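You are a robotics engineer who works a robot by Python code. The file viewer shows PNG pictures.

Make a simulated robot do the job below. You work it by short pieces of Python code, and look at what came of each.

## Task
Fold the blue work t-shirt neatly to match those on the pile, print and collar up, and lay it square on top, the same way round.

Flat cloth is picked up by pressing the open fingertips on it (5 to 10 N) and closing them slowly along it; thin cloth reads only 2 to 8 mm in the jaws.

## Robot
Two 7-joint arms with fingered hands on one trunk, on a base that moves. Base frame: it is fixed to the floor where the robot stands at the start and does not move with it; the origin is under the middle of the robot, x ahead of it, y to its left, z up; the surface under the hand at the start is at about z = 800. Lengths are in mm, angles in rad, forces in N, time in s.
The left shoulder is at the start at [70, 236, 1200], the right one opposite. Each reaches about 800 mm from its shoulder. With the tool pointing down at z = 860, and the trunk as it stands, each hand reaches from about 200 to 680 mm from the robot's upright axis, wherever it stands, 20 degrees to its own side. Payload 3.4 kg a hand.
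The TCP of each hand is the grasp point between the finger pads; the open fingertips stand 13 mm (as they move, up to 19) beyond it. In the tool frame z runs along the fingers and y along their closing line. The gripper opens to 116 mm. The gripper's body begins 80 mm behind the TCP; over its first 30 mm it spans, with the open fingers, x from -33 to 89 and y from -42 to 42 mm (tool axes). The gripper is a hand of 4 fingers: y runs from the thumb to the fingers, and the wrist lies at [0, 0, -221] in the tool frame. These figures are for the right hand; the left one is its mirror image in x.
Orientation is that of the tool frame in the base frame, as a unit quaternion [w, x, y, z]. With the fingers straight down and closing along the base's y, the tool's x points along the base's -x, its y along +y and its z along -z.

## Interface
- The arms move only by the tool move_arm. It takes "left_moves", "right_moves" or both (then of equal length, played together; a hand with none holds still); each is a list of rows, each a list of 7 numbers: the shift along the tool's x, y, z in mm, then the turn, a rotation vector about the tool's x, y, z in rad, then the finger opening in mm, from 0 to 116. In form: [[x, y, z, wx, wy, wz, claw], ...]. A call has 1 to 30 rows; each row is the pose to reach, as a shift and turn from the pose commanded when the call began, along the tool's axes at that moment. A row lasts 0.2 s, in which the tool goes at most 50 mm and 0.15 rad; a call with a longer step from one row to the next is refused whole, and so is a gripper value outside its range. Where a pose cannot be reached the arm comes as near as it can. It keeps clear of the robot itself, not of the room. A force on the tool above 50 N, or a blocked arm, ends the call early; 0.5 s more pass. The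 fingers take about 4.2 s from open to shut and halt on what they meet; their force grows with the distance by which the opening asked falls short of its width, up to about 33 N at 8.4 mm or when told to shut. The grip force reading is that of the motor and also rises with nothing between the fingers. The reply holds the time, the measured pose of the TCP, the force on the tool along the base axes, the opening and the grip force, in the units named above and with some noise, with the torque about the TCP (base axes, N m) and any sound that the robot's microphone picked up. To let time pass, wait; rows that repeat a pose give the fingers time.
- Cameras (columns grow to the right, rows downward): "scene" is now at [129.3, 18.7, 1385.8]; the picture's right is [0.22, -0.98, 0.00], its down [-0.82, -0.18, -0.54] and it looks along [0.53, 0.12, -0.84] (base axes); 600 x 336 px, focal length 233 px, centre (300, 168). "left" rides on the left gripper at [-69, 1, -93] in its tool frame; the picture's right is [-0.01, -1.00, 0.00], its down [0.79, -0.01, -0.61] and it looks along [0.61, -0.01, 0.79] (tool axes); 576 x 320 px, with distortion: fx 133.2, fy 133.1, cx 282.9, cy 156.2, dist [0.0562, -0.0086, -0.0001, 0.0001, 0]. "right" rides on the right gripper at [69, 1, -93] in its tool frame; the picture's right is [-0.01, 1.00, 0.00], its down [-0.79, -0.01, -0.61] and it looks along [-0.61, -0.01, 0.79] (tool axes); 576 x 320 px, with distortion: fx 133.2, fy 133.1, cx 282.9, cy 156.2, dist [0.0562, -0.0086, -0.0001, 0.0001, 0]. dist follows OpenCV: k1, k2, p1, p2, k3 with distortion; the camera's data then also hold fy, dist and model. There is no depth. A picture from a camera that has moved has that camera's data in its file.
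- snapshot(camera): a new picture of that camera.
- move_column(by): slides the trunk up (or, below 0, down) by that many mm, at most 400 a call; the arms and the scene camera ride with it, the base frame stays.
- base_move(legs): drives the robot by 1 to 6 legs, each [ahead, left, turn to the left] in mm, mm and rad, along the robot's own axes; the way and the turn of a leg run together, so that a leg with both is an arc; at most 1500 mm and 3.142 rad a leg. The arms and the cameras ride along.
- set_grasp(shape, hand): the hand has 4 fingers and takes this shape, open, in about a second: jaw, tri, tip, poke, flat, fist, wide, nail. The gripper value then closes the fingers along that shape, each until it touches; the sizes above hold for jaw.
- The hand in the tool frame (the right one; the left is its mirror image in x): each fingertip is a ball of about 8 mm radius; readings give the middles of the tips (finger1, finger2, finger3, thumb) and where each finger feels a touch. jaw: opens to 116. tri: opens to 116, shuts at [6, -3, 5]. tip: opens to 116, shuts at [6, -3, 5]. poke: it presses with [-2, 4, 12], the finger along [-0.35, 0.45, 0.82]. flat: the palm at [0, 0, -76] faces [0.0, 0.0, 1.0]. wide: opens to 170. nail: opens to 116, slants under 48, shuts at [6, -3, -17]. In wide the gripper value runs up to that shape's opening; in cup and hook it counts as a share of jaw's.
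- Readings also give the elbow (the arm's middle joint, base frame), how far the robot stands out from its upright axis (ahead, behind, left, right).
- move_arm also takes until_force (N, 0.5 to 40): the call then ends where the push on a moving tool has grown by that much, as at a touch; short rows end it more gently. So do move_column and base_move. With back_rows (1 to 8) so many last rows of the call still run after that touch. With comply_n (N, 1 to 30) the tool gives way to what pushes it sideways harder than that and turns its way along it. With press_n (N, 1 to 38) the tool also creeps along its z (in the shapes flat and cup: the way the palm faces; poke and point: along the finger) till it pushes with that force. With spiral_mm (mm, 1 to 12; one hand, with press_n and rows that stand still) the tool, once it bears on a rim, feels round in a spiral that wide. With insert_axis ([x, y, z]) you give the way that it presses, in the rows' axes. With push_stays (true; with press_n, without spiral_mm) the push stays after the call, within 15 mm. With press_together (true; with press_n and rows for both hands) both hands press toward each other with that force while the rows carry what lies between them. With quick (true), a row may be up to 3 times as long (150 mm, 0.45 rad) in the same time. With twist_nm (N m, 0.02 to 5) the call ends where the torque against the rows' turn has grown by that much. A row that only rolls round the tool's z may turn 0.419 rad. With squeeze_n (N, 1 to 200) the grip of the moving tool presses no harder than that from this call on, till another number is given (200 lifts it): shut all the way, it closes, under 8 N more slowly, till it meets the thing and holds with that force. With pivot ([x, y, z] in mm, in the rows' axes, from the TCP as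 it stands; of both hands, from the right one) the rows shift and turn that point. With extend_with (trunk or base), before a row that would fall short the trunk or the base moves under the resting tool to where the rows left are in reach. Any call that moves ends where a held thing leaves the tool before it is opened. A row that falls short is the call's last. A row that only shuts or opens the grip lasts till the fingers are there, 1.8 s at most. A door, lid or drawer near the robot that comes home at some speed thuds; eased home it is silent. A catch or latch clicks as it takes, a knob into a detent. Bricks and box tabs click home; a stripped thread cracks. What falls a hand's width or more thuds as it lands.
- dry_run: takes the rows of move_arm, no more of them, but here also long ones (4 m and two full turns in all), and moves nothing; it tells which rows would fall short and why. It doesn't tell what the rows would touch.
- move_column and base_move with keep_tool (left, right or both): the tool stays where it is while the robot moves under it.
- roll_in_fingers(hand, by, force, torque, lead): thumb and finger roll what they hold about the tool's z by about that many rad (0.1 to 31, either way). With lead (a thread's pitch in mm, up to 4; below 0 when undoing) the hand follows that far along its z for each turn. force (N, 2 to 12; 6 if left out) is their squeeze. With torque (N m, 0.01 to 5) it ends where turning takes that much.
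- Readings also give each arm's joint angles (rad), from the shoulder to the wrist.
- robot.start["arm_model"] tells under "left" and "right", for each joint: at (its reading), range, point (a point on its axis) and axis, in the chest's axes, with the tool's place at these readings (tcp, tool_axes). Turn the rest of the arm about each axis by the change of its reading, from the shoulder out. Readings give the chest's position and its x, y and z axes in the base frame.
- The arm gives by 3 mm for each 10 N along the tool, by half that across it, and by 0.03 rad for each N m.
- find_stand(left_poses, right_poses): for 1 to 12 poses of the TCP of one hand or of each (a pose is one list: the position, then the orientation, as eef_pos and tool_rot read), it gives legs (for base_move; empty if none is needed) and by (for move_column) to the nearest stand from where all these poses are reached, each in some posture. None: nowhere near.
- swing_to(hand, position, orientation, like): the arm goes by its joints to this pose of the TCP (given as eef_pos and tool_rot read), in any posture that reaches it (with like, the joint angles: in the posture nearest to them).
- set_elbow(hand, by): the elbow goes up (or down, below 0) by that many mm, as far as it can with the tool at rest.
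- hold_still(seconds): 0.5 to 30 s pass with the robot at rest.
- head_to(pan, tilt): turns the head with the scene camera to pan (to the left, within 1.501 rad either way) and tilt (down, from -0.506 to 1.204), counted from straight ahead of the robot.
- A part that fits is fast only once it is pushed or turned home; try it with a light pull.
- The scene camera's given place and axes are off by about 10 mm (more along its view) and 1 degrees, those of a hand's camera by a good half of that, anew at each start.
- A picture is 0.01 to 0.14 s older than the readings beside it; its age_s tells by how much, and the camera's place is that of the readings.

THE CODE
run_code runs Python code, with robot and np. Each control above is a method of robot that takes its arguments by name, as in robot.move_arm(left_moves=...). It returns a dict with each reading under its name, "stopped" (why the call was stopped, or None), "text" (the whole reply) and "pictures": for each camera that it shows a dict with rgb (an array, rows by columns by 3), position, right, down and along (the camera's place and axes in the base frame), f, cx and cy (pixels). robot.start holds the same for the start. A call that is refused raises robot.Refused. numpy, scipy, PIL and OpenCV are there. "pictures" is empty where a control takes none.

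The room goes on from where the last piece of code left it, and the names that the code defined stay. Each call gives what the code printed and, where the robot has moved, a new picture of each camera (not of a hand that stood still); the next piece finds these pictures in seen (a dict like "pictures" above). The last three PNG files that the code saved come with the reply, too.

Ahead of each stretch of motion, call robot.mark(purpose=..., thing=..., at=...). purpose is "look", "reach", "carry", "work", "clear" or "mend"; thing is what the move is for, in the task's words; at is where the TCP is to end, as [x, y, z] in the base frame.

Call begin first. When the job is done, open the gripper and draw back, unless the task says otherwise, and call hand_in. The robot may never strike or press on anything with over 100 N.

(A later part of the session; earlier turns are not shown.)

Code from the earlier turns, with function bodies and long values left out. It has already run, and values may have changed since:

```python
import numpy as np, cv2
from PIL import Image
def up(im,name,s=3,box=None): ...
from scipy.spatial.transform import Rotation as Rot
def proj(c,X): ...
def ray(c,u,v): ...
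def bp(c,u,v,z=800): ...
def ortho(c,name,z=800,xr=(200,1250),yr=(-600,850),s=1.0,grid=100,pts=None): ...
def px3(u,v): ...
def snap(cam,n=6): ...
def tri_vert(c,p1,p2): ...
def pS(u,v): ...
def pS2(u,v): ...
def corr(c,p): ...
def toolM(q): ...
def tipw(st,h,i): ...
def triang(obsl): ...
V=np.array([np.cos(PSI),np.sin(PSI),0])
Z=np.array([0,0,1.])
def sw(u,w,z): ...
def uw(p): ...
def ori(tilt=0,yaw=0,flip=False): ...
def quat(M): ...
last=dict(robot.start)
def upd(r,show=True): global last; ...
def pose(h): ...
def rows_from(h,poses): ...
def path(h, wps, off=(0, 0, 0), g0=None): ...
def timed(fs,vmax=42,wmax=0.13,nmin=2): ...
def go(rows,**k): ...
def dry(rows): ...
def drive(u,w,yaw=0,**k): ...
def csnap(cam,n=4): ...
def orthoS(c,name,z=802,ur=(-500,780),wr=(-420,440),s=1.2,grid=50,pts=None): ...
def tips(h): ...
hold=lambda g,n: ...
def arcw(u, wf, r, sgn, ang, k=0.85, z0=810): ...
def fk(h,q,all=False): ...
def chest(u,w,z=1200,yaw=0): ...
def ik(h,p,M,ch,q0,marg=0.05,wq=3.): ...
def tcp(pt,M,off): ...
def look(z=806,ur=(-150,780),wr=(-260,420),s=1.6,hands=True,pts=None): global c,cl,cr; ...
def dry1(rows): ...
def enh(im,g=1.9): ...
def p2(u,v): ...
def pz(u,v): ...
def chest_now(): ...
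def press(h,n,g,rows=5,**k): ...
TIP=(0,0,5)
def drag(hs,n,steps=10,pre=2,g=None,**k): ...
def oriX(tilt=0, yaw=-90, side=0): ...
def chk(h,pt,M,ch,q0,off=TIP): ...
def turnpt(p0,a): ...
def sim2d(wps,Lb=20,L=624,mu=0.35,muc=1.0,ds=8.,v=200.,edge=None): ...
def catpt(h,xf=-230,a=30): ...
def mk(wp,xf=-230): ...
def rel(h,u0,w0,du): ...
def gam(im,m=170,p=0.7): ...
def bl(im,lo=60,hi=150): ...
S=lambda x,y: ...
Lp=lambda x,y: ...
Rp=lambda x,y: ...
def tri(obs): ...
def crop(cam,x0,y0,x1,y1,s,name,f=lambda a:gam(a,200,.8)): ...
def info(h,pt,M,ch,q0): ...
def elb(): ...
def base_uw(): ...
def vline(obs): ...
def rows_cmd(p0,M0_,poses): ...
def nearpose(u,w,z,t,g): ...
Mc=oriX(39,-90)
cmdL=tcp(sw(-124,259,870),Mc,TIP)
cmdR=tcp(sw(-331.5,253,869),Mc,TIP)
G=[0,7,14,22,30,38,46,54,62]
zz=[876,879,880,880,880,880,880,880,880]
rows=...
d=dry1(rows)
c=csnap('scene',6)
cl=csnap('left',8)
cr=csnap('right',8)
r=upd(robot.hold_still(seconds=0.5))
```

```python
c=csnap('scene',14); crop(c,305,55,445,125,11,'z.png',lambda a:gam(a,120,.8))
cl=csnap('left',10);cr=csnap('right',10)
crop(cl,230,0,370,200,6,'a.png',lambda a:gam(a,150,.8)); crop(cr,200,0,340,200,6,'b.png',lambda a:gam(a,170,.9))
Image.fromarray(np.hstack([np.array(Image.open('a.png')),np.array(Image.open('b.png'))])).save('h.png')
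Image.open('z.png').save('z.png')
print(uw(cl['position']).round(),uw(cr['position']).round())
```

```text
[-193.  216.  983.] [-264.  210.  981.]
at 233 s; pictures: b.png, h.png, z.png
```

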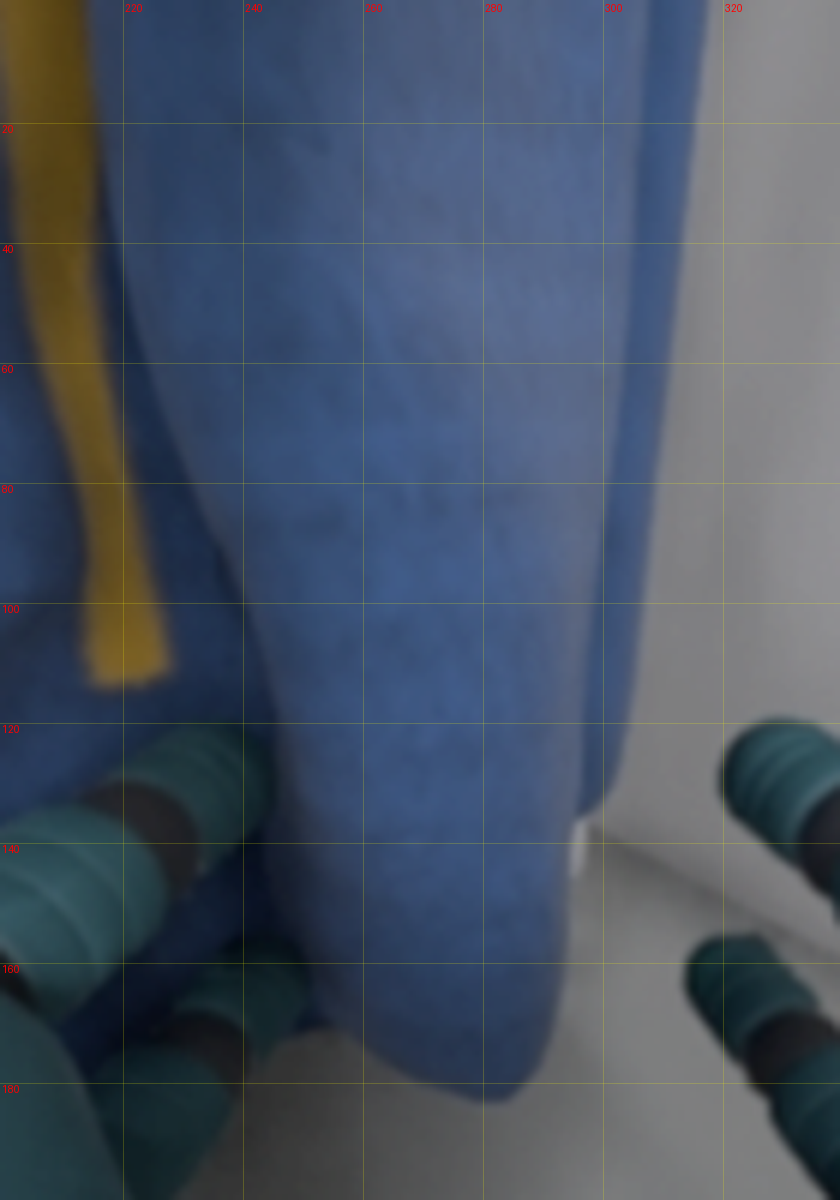

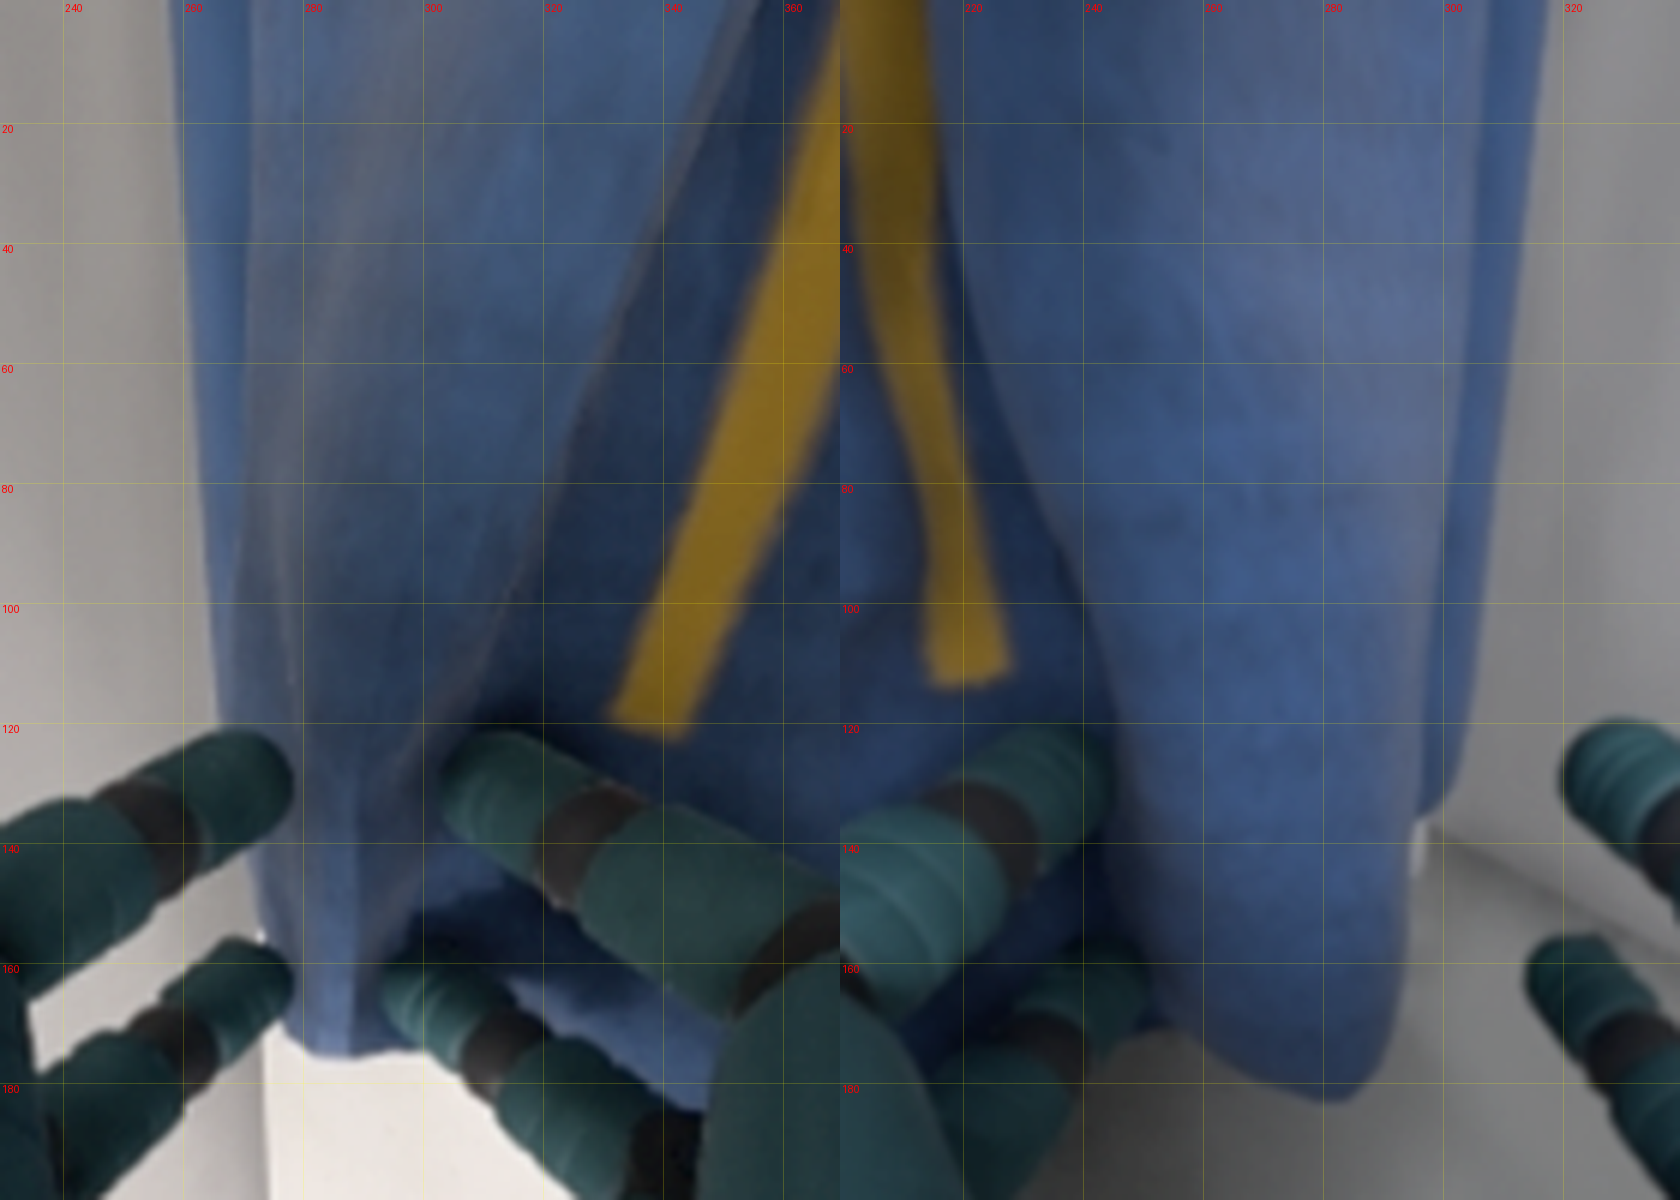

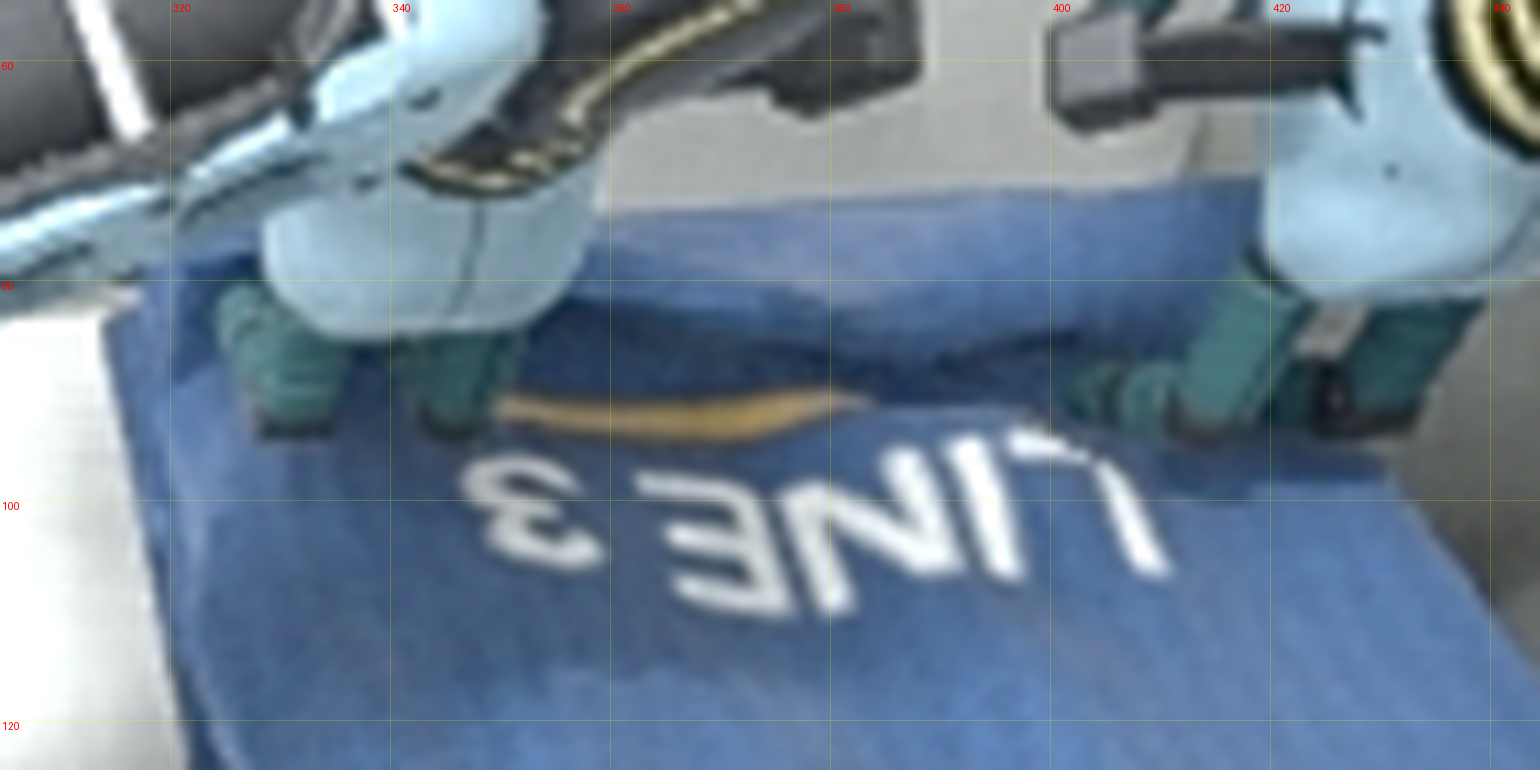

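```python
def wz(cam,px):
    r=ray(cam,*px); p=cam['position']; a=uw(p); b=uw(p+r*100); d=b-a
    return 'ang %.1f'%np.degrees(np.arctan2(d[1],-d[2])),[ (z,(a+d*(z-a[2])/d[2])[:2].round().tolist()) for z in (905,885,860,839)]
print('pile corner in right cam',proj(cr,sw(-367,356,838)),'pile left corner in left cam',proj(cl,sw(-97,357,838)))
for n,cam,px in [('R band edge',cr,(317,2)),('R band corner',cr,(300,133)),('R ridge far sil',cr,(306,2)),('R ridge far sil',cr,(296,130)),('R ridge near',cr,(216,10)),('R ridge near',cr,(246,130)),('R end',cr,(282,183)),('R stripe',cr,(221,112)),
                 ('L band',cl,(258,2)),('L sil',cl,(271,2)),('L sil',cl,(267,120)),('L near',cl,(357,2)),('L near',cl,(310,115)),('L end',cl,(285,175)),('L stripe',cl,(338,120))]:
    print(n,wz(cam,px))
print('scene sil',[wz(c,p) for p in [(362,76),(380,75),(400,73),(418,71),(320,79)]])
```

```text
pile corner in right cam [297.63427035 131.42208895] pile left corner in left cam [270.304209   128.14162749]
R band edge ('ang 48.7', [(905, [-244.0, 296.0]), (885, [-239.0, 319.0]), (860, [-232.0, 347.0]), (839, [-226.0, 371.0])])
R band corner ('ang 46.8', [(905, [-321.0, 291.0]), (885, [-336.0, 312.0]), (860, [-355.0, 339.0]), (839, [-371.0, 361.0])])
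R ridge far sil ('ang 45.7', [(905, [-245.0, 287.0]), (885, [-240.0, 308.0]), (860, [-233.0, 333.0]), (839, [-228.0, 355.0])])
R ridge far sil ('ang 44.9', [(905, [-316.0, 285.0]), (885, [-330.0, 305.0]), (860, [-348.0, 330.0]), (839, [-362.0, 351.0])])
R ridge near ('ang 20.8', [(905, [-252.0, 239.0]), (885, [-249.0, 246.0]), (860, [-245.0, 256.0]), (839, [-241.0, 264.0])])
R ridge near ('ang 22.0', [(905, [-302.0, 241.0]), (885, [-312.0, 249.0]), (860, [-325.0, 259.0]), (839, [-336.0, 267.0])])
R end ('ang 37.7', [(905, [-373.0, 268.0]), (885, [-402.0, 284.0]), (860, [-438.0, 303.0]), (839, [-468.0, 319.0])])
R stripe ('ang 14.2', [(905, [-288.0, 229.0]), (885, [-295.0, 234.0]), (860, [-303.0, 240.0]), (839, [-310.0, 246.0])])
L band ('ang 45.7', [(905, [-213.0, 296.0]), (885, [-218.0, 317.0]), (860, [-224.0, 342.0]), (839, [-230.0, 364.0])])
L sil ('ang 42.1', [(905, [-212.0, 287.0]), (885, [-217.0, 305.0]), (860, [-223.0, 328.0]), (839, [-228.0, 346.0])])
L sil ('ang 45.4', [(905, [-148.0, 296.0]), (885, [-136.0, 316.0]), (860, [-122.0, 341.0]), (839, [-110.0, 362.0])])
L near ('ang 19.0', [(905, [-207.0, 243.0]), (885, [-211.0, 250.0]), (860, [-215.0, 259.0]), (839, [-219.0, 266.0])])
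L near ('ang 26.7', [(905, [-162.0, 256.0]), (885, [-154.0, 266.0]), (860, [-144.0, 278.0]), (839, [-135.0, 289.0])])
L end ('ang 36.6', [(905, [-95.0, 274.0]), (885, [-69.0, 289.0]), (860, [-38.0, 308.0]), (839, [-12.0, 323.0])])
L stripe ('ang 15.3', [(905, [-163.0, 238.0]), (885, [-155.0, 243.0]), (860, [-146.0, 250.0]), (839, [-137.0, 256.0])])
scene sil [('ang 52.5', [(905, [-196.0, 267.0]), (885, [-207.0, 293.0]), (860, [-221.0, 325.0]), (839, [-233.0, 353.0])]), ('ang 52.4', [(905, [-243.0, 266.0]), (885, [-256.0, 292.0]), (860, [-273.0, 324.0]), (839, [-288.0, 352.0])]), ('ang 52.6', [(905, [-297.0, 268.0]), (885, [-313.0, 294.0]), (860, [-334.0, 327.0]), (839, [-351.0, 354.0])]), ('ang 52.7', [(905, [-346.0, 271.0]), (885, [-365.0, 298.0]), (860, [-389.0, 330.0]), (839, [-409.0, 358.0])]), ('ang 52.5', [(905, [-87.0, 266.0]), (885, [-92.0, 292.0]), (860, [-99.0, 325.0]), (839, [-105.0, 352.0])])]
at 233 s; pictures: none, as the robot has not moved
```

```python
robot.mark(purpose='work',thing='fold end of the folded blue t-shirt',at=sw(-124,340,915).tolist())
L=[(264,893,39,34),(259,888,39,46),(256,885,39,58),(259,884,40,66),(268,884,41,68),(279,884,43,70),(290,883.5,45,72),(301,883.5,47,74),(309,884,48,76),(311,892,48,78),(306,910,47,80),(298,928,45,82)]
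R=[(240,881,39,64),(241,882,39,65),(245,883,39,66),(252,883,40,67),(262,883,41,68),(274,883,43,70),(286,882.5,45,72),(297,882.5,47,74),(305,883,48,76),(307,891,48,78),(302,909,47,80),(294,927,45,82)]
rows={'left_moves':rows_from('left',[nearpose(-124,w,z,t,g) for w,z,t,g in L]),'right_moves':rows_from('right',[nearpose(-331.5,w,z,t,g) for w,z,t,g in R])}
d=robot.dry_run(**rows)['text']; print(d)
if 'every row' in d:
    go(rows); elb()
    c=csnap('scene',6); up(c['rgb'][20:280,260:520],'s.png',5)
    cl=csnap('left',8);cr=csnap('right',8)
    Image.fromarray(gam(np.vstack([cl['rgb'],cr['rgb']]),200,.8)).resize((1440,1600),Image.BICUBIC).save('h.png')
```

```text
every row is in reach
left fingertips at the last pose, as now bent (base frame): [[1037.0, -132.0, 975.0], [1035.0, -94.0, 974.0], [1013.0, -96.0, 954.0], [1012.0, -133.0, 949.0]]
right fingertips at the last pose, as now bent (base frame): [[1062.0, -300.0, 989.0], [1065.0, -338.0, 989.0], [1011.0, -342.0, 934.0], [1009.0, -304.0, 934.0]]
t 236.5 stopped None base [329.0, 1.0, -0.256] chest z 1114.8
  left uwz [-124.2  329.4  965.7] zax [ 0.71  0.06 -0.7 ] F [-0.9, -1.2, -0.5] gap 82.9 gf 0.0 q [1.368, 0.077, -1.19, 1.059, 0.464, -1.489, 1.183]
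  right uwz [-331.2  326.6  964.4] zax [ 0.71  0.05 -0.71] F [1.2, 0.3, 1.0] gap 81.1 gf 0.1 q [1.164, 0.127, -0.476, 0.906, 0.543, -1.175, -0.031]
elbows [ 149.   43. 1070.] [-309. -124. 1030.] stands out [820.0, 260.0, 300.0, 330.0]
at 236 s; pictures: scene, right, left, s.png, h.png
```

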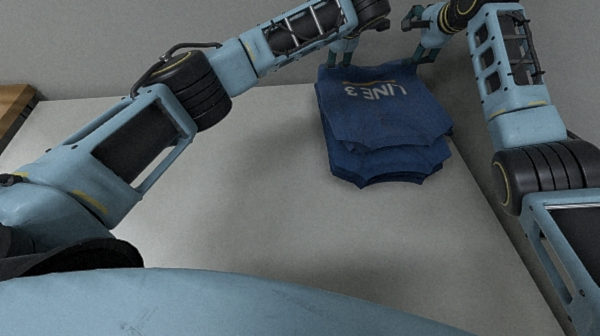

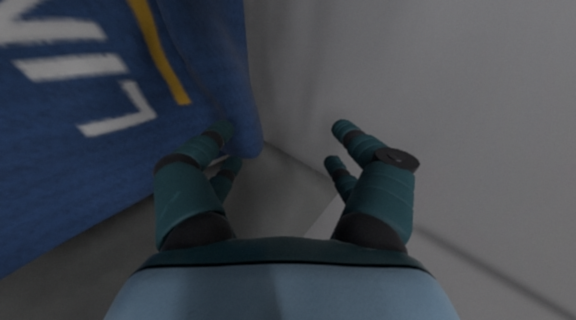

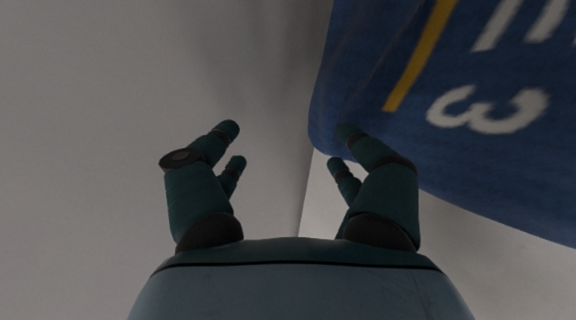

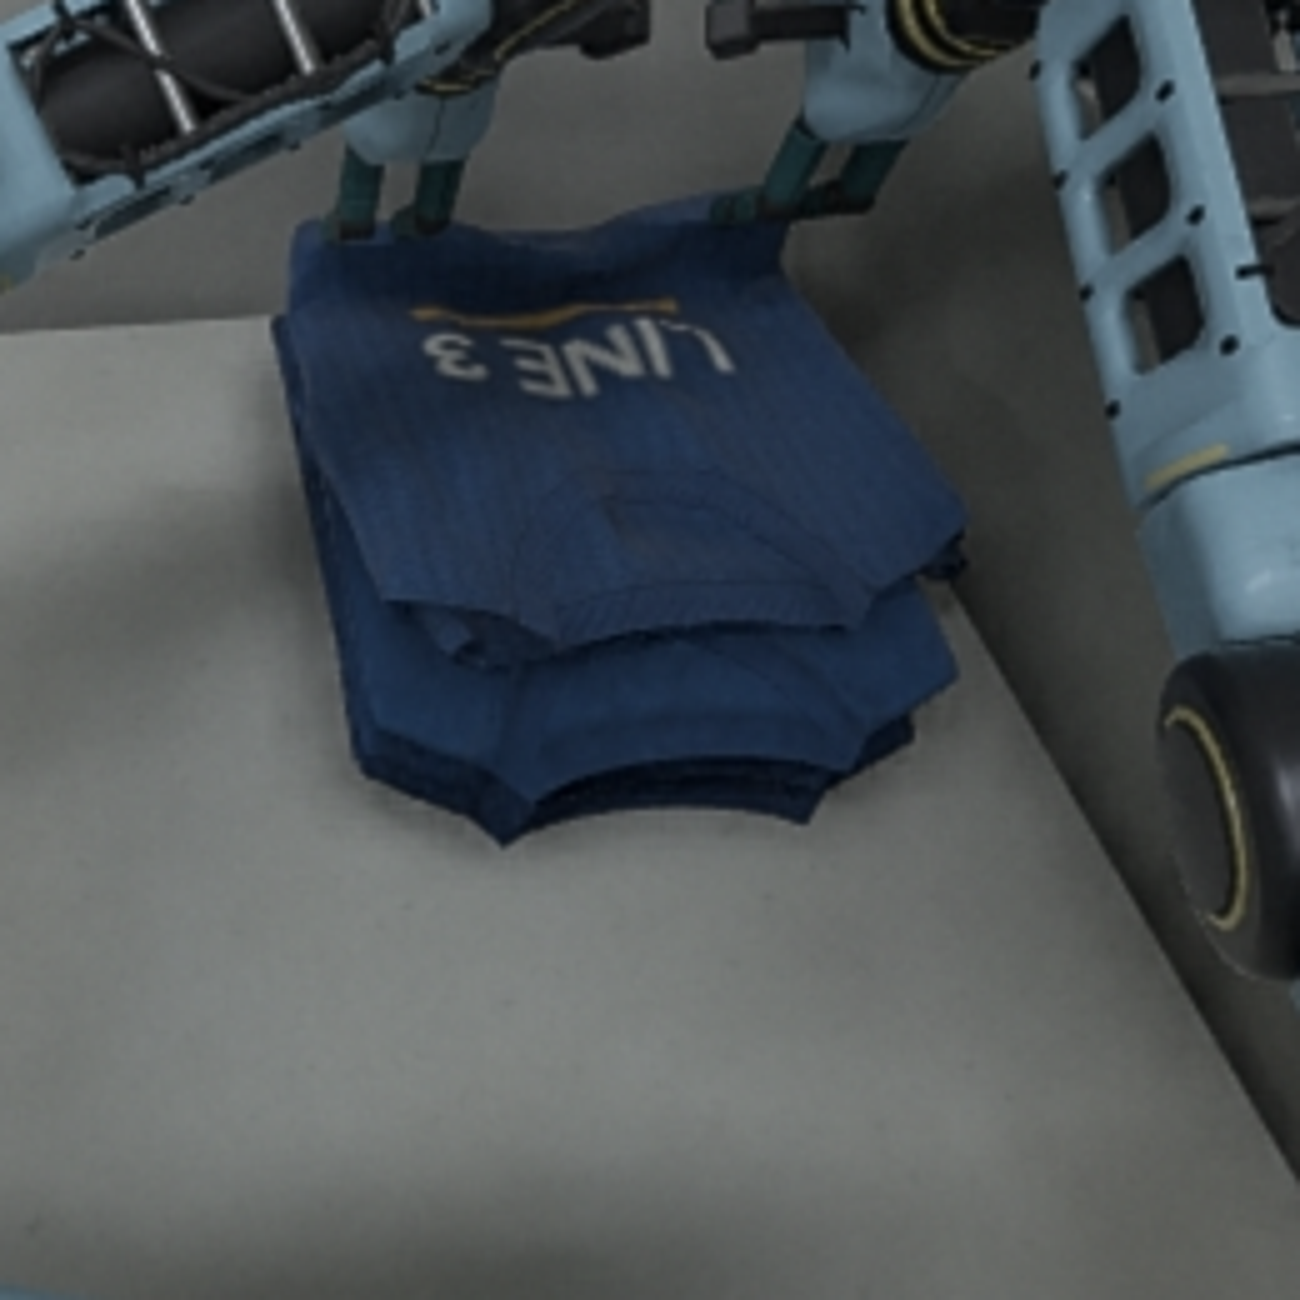

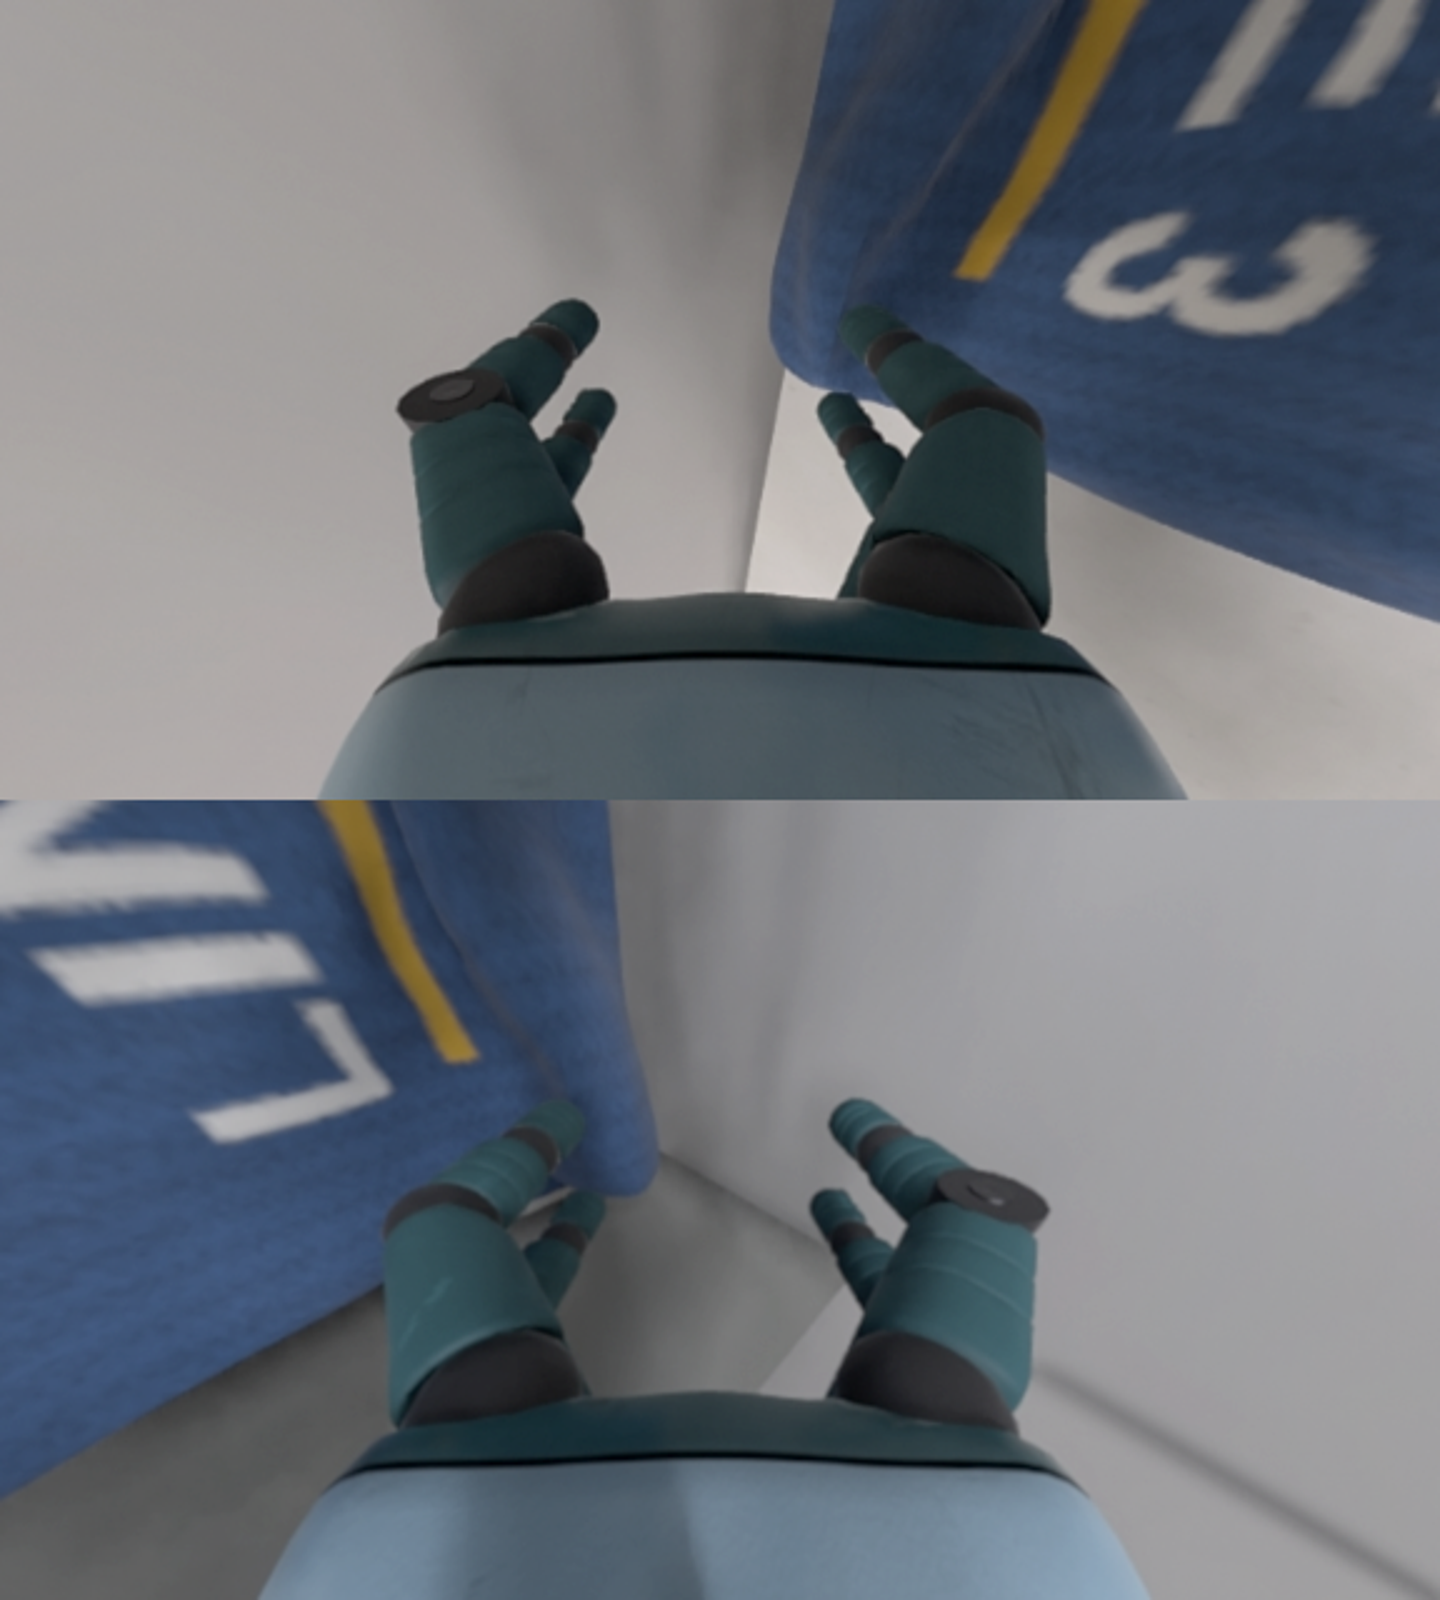

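```python
c=csnap('scene',14); crop(c,300,45,465,195,9,'z.png',lambda a:gam(a,120,.8))
cl=csnap('left',10);cr=csnap('right',10)
crop(cl,290,0,470,180,5,'a.png',lambda a:gam(a,130,.8)); crop(cr,110,0,290,180,5,'b.png',lambda a:gam(a,150,.9))
Image.fromarray(np.hstack([np.array(Image.open('a.png')),np.array(Image.open('b.png'))])).save('h.png')
Image.open('z.png').save('z.png')
print(uw(cl['position']).round(),uw(cr['position']).round())
for n,cam,px in [('R far sil',cr,(243,2)),('R far sil',cr,(250,80)),('R far corner',cr,(263,145)),('R near',cr,(157,2)),('R near',cr,(218,108)),('R stripe',cr,(184,103)),
                 ('L sil',cl,(333,2)),('L sil',cl,(308,125)),('L near',cl,(422,2)),('L near',cl,(345,110)),('L stripe',cl,(388,110))]:
    print(n,wz(cam,px))
print('scene sil',*[wz(c,p) for p in [(321,64),(350,65),(372,66),(400,59),(417,58)]],sep='\n')
```

```text
[-194.  263. 1032.] [-264.  260. 1030.]
R far sil ('ang 33.9', [(905, [-237.0, 345.0]), (885, [-232.0, 358.0]), (860, [-227.0, 375.0]), (839, [-222.0, 389.0])])
R far sil ('ang 32.9', [(905, [-284.0, 341.0]), (885, [-287.0, 354.0]), (860, [-291.0, 371.0]), (839, [-295.0, 384.0])])
R far corner ('ang 34.9', [(905, [-359.0, 348.0]), (885, [-375.0, 362.0]), (860, [-394.0, 379.0]), (839, [-410.0, 394.0])])
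R near ('ang 13.7', [(905, [-245.0, 291.0]), (885, [-242.0, 296.0]), (860, [-238.0, 302.0]), (839, [-234.0, 307.0])])
R near ('ang 19.6', [(905, [-302.0, 305.0]), (885, [-308.0, 312.0]), (860, [-316.0, 321.0]), (839, [-322.0, 329.0])])
R stripe ('ang 10.0', [(905, [-294.0, 283.0]), (885, [-299.0, 286.0]), (860, [-305.0, 291.0]), (839, [-310.0, 294.0])])
L sil ('ang 31.7', [(905, [-219.0, 341.0]), (885, [-223.0, 353.0]), (860, [-228.0, 369.0]), (839, [-233.0, 382.0])])
L sil ('ang 33.7', [(905, [-126.0, 347.0]), (885, [-115.0, 360.0]), (860, [-102.0, 377.0]), (839, [-91.0, 391.0])])
L near ('ang 11.6', [(905, [-212.0, 289.0]), (885, [-215.0, 293.0]), (860, [-219.0, 298.0]), (839, [-222.0, 302.0])])
L near ('ang 20.5', [(905, [-153.0, 310.0]), (885, [-146.0, 318.0]), (860, [-138.0, 327.0]), (839, [-131.0, 335.0])])
L stripe ('ang 7.8', [(905, [-159.0, 280.0]), (885, [-154.0, 283.0]), (860, [-147.0, 286.0]), (839, [-141.0, 289.0])])
scene sil
('ang 55.6', [(905, [-99.0, 326.0]), (885, [-105.0, 356.0]), (860, [-112.0, 392.0]), (839, [-119.0, 423.0])])
('ang 55.0', [(905, [-175.0, 314.0]), (885, [-185.0, 343.0]), (860, [-197.0, 378.0]), (839, [-208.0, 408.0])])
('ang 54.5', [(905, [-232.0, 304.0]), (885, [-245.0, 332.0]), (860, [-261.0, 367.0]), (839, [-275.0, 396.0])])
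('ang 55.6', [(905, [-316.0, 326.0]), (885, [-333.0, 355.0]), (860, [-355.0, 391.0]), (839, [-374.0, 422.0])])
('ang 55.5', [(905, [-364.0, 325.0]), (885, [-384.0, 354.0]), (860, [-409.0, 391.0]), (839, [-429.0, 422.0])])
at 236 s; pictures: b.png, h.png, z.png
```

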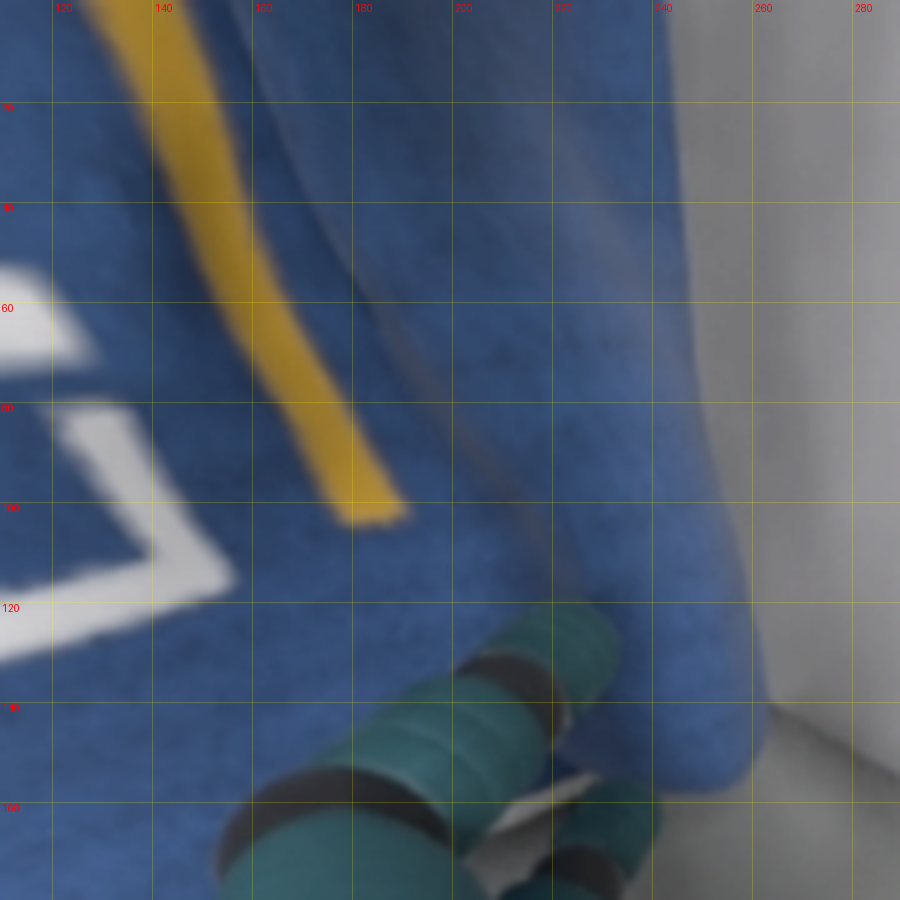

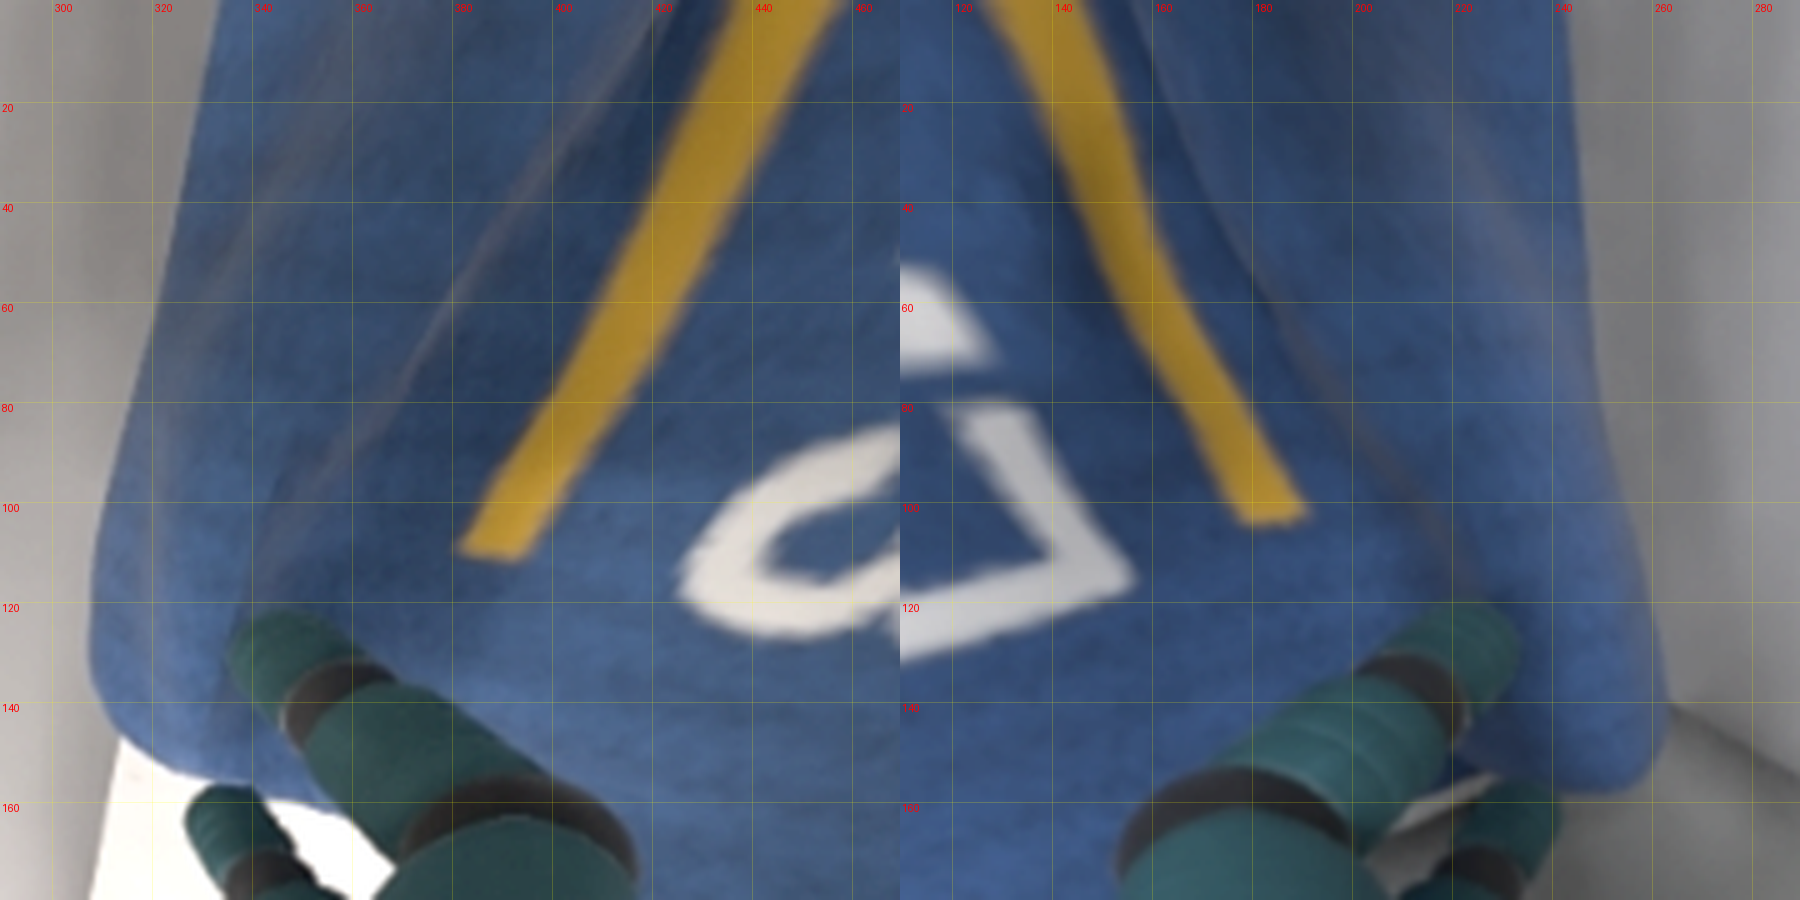

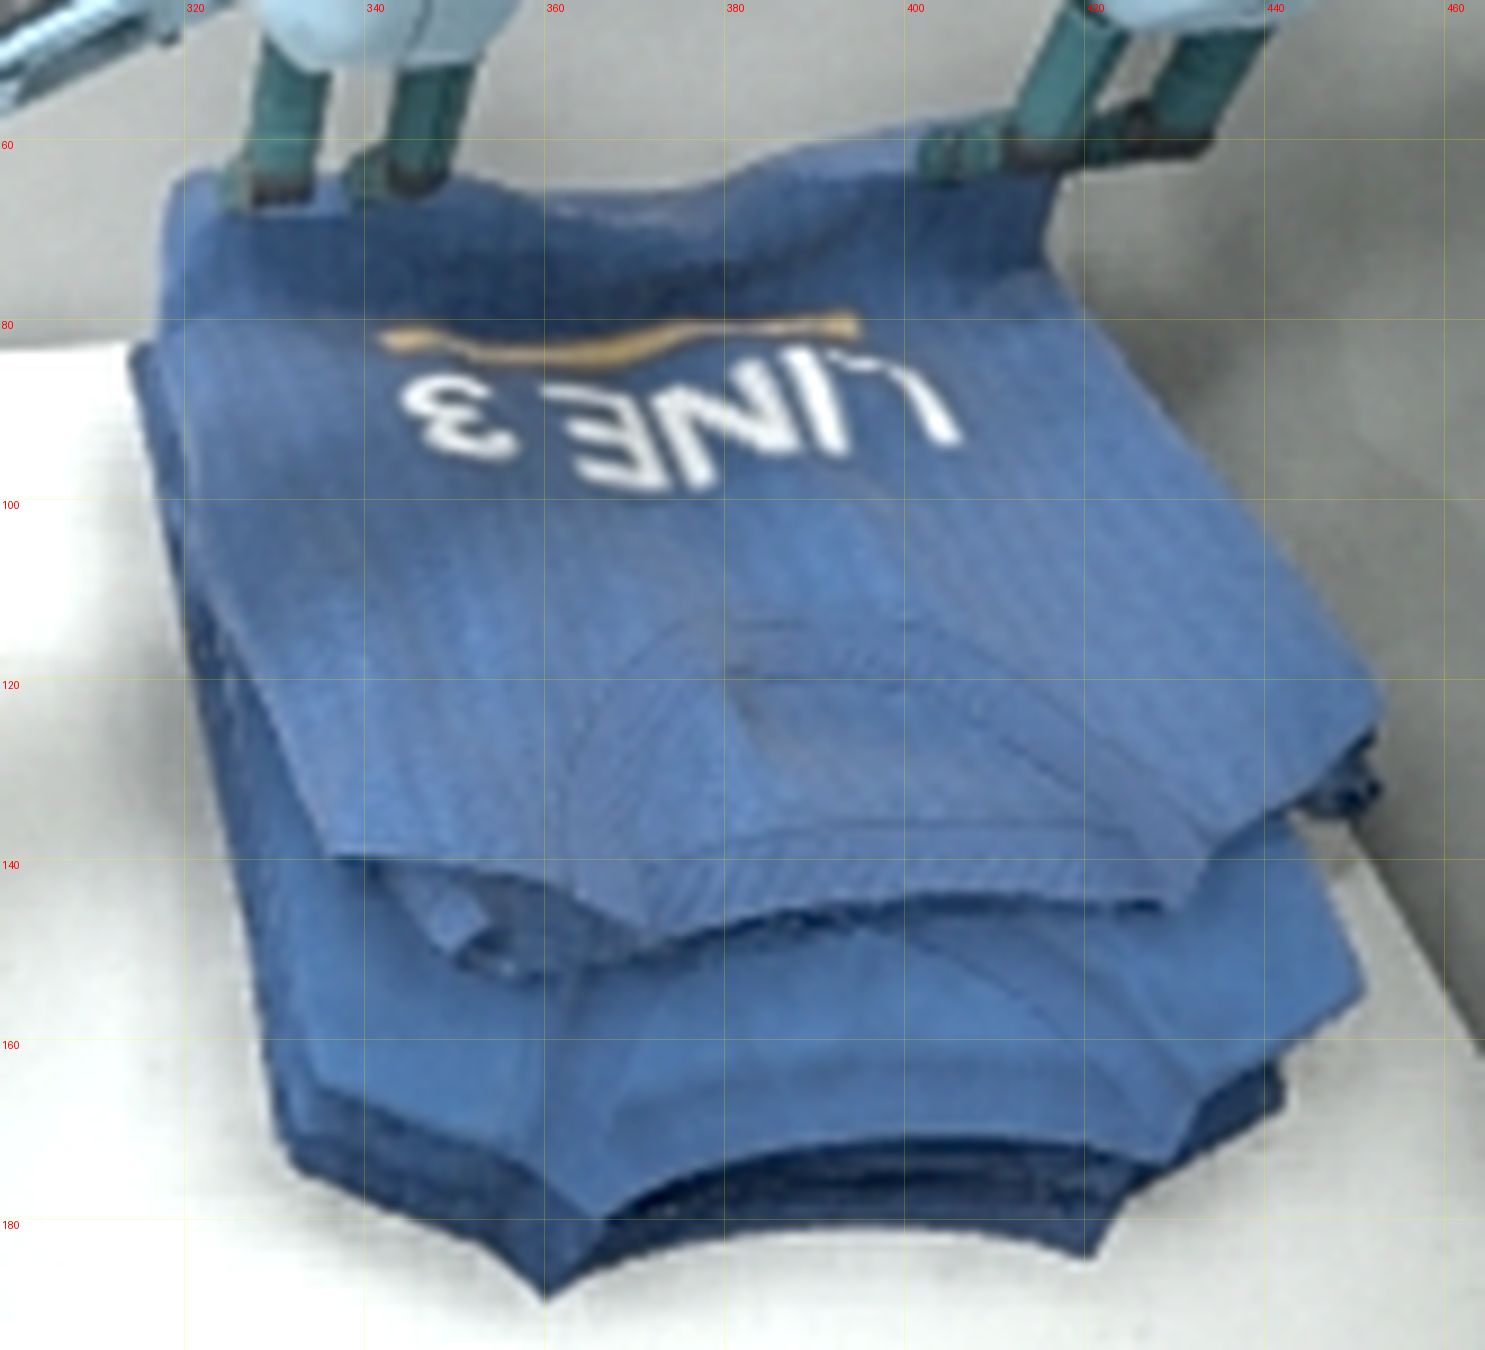

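```python
for n,a,cam,b in [('stripe L',(342,82.3),cl,(388,110.5)),('stripe R',(394.7,80.5),cr,(184,103.5)),('L corner',(399,85),cr,(155,115))]:
    print(n,tri([(c,a),(cam,b)]))
for z in (875,885,895):
    print(z,[uw(bp(c,*p,z))[:2].round().tolist() for p in[(336,139.7),(453,124),(372,148.5),(430,146),(317,82),(415.5,74)]])
print('hem',[uw(bp(c,*p,865))[:2].round().tolist() for p in[(350,151),(452.5,132.5)]])
pl,Ml=pose('left');pr,Mr=pose('right')
fl=path('left',[(sw(-126,262,962),oriX(26,-90),60),(sw(-127,190,940),oriX(4,-90),42),(sw(-127,178,888),oriX(0,-90),42)],off=TIP,g0=83)
fr=path('right',[(sw(-332,260,962),oriX(26,-90),60),(sw(-333,188,940),oriX(4,-90),42),(sw(-333,176,888),oriX(0,-90),42)],off=TIP,g0=81)
q=np.array(last['right_joint angles'])
for s in np.linspace(0,3,7):
    p,M,g=fr(s); q,t=info('right',p+M@np.array(TIP),M,chest_now(),q); print(uw(p).round(),t)
rows=timed({'left':fl,'right':fr},vmax=32); d=dry1(rows); print(len(rows['left_moves']),d)
```

```text
stripe L (array([-151.,  284.,  876.]), [0.2, 0.2])
stripe R (array([-304.,  290.,  864.]), [0.3, 0.3])
L corner (array([-307.,  265.,  868.]), [1.1, 1.1])
875 [[-99.0, 91.0], [-382.0, 109.0], [-173.0, 59.0], [-302.0, 52.0], [-85.0, 293.0], [-362.0, 298.0]]
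885 [[-96.0, 84.0], [-372.0, 101.0], [-168.0, 52.0], [-294.0, 45.0], [-82.0, 280.0], [-353.0, 285.0]]
895 [[-93.0, 76.0], [-362.0, 92.0], [-163.0, 45.0], [-286.0, 38.0], [-80.0, 267.0], [-343.0, 272.0]]
hem [[-127.0, 64.0], [-378.0, 92.0]]
[-331.  327.  964.] e0 d547 q[ 1.2  0.1 -0.5  0.9  0.5 -1.2 -0. ] elbow[-310. -121. 1032.] worst u -360
[-332.  292.  966.] e0 d541 q[ 1.2  0.1 -0.5  0.9  0.6 -1.4 -0. ] elbow[-316. -121. 1039.] worst u -367
[-332.  258.  966.] e0 d540 q[ 1.2  0.2 -0.5  0.9  0.6 -1.6  0. ] elbow[-319. -120. 1047.] worst u -369
[-333.  216.  960.] e0 d539 q[ 1.2  0.2 -0.5  1.   0.6 -1.8  0. ] elbow[-322. -120. 1052.] worst u -370
[-333.  188.  945.] e0 d551 q[ 1.3  0.1 -0.5  0.8  0.6 -1.9 -0. ] elbow[-315. -114. 1063.] worst u -354
[-333.  179.  924.] e0 d549 q[ 1.2  0.1 -0.6  0.9  0.6 -1.9 -0. ] elbow[-316. -118. 1050.] worst u -357
[-333.  176.  893.] e0 d553 q[ 1.2  0.1 -0.6  0.8  0.6 -1.9 -0. ] elbow[-313. -119. 1041.] worst u -352
9 every row is in reach
at 236 s; pictures: scene
```

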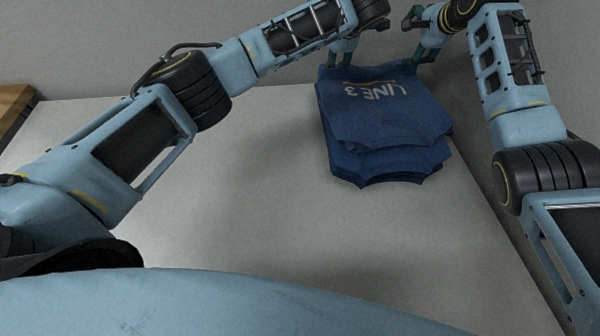

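```python
robot.mark(purpose='mend',thing='folded blue t-shirt (too far, ruck at the fold)',at=sw(-127,129,882).tolist())
go(rows); elb()
go({'left_moves':[[0,0,0,0,0,0,43]]*6,'right_moves':[[0,0,0,0,0,0,43]]*6},press_n=5); elb()
print([uw(t).round() for t in tips('left')],[uw(t).round() for t in tips('right')])
c=csnap('scene',6); up(c['rgb'][20:280,260:520],'s.png',5)
cl=csnap('left',8);cr=csnap('right',8)
Image.fromarray(gam(np.vstack([cl['rgb'],cr['rgb']]),200,.8)).resize((1440,1600),Image.BICUBIC).save('h.png')
```

```text
t 238.8 stopped None base [329.0, 1.0, -0.256] chest z 1114.2
  left uwz [-127.2  177.7  893.4] zax [-0. -0. -1.] F [-1.0, -0.5, 0.1] gap 41.1 gf 0.1 q [1.241, -0.009, -0.942, 1.012, 0.929, -1.873, 1.136]
  right uwz [-331.9  175.4  894.1] zax [-0.    0.01 -1.  ] F [0.3, 0.2, 0.5] gap 42.6 gf 0.1 q [1.203, 0.141, -0.552, 0.84, 0.604, -1.909, -0.009]
elbows [ 133.   29. 1042.] [-312. -121. 1039.] stands out [690.0, 260.0, 300.0, 330.0]
t 240.3 stopped None base [329.0, 1.0, -0.256] chest z 1114.2
  left uwz [-126.8  177.6  885.1] zax [ 0. -0. -1.] F [-1.3, -0.4, 1.7] gap 41.9 gf 0.1 q [1.225, -0.005, -0.948, 1.014, 0.922, -1.859, 1.133]
  right uwz [-331.9  175.   884.4] zax [-0.    0.01 -1.  ] F [1.1, 0.2, 1.4] gap 43.7 gf 0.0 q [1.185, 0.141, -0.553, 0.841, 0.6, -1.892, -0.009]
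elbows [ 134.   29. 1038.] [-312. -123. 1034.] stands out [690.0, 260.0, 300.0, 330.0]
[array([-146.,  207.,  880.]), array([-109.,  206.,  881.]), array([-108.,  149.,  879.]), array([-145.,  149.,  880.])] [array([-313.,  205.,  881.]), array([-351.,  205.,  880.]), array([-351.,  145.,  880.]), array([-313.,  146.,  881.])]
at 240 s; pictures: scene, right, left, s.png, h.png
```

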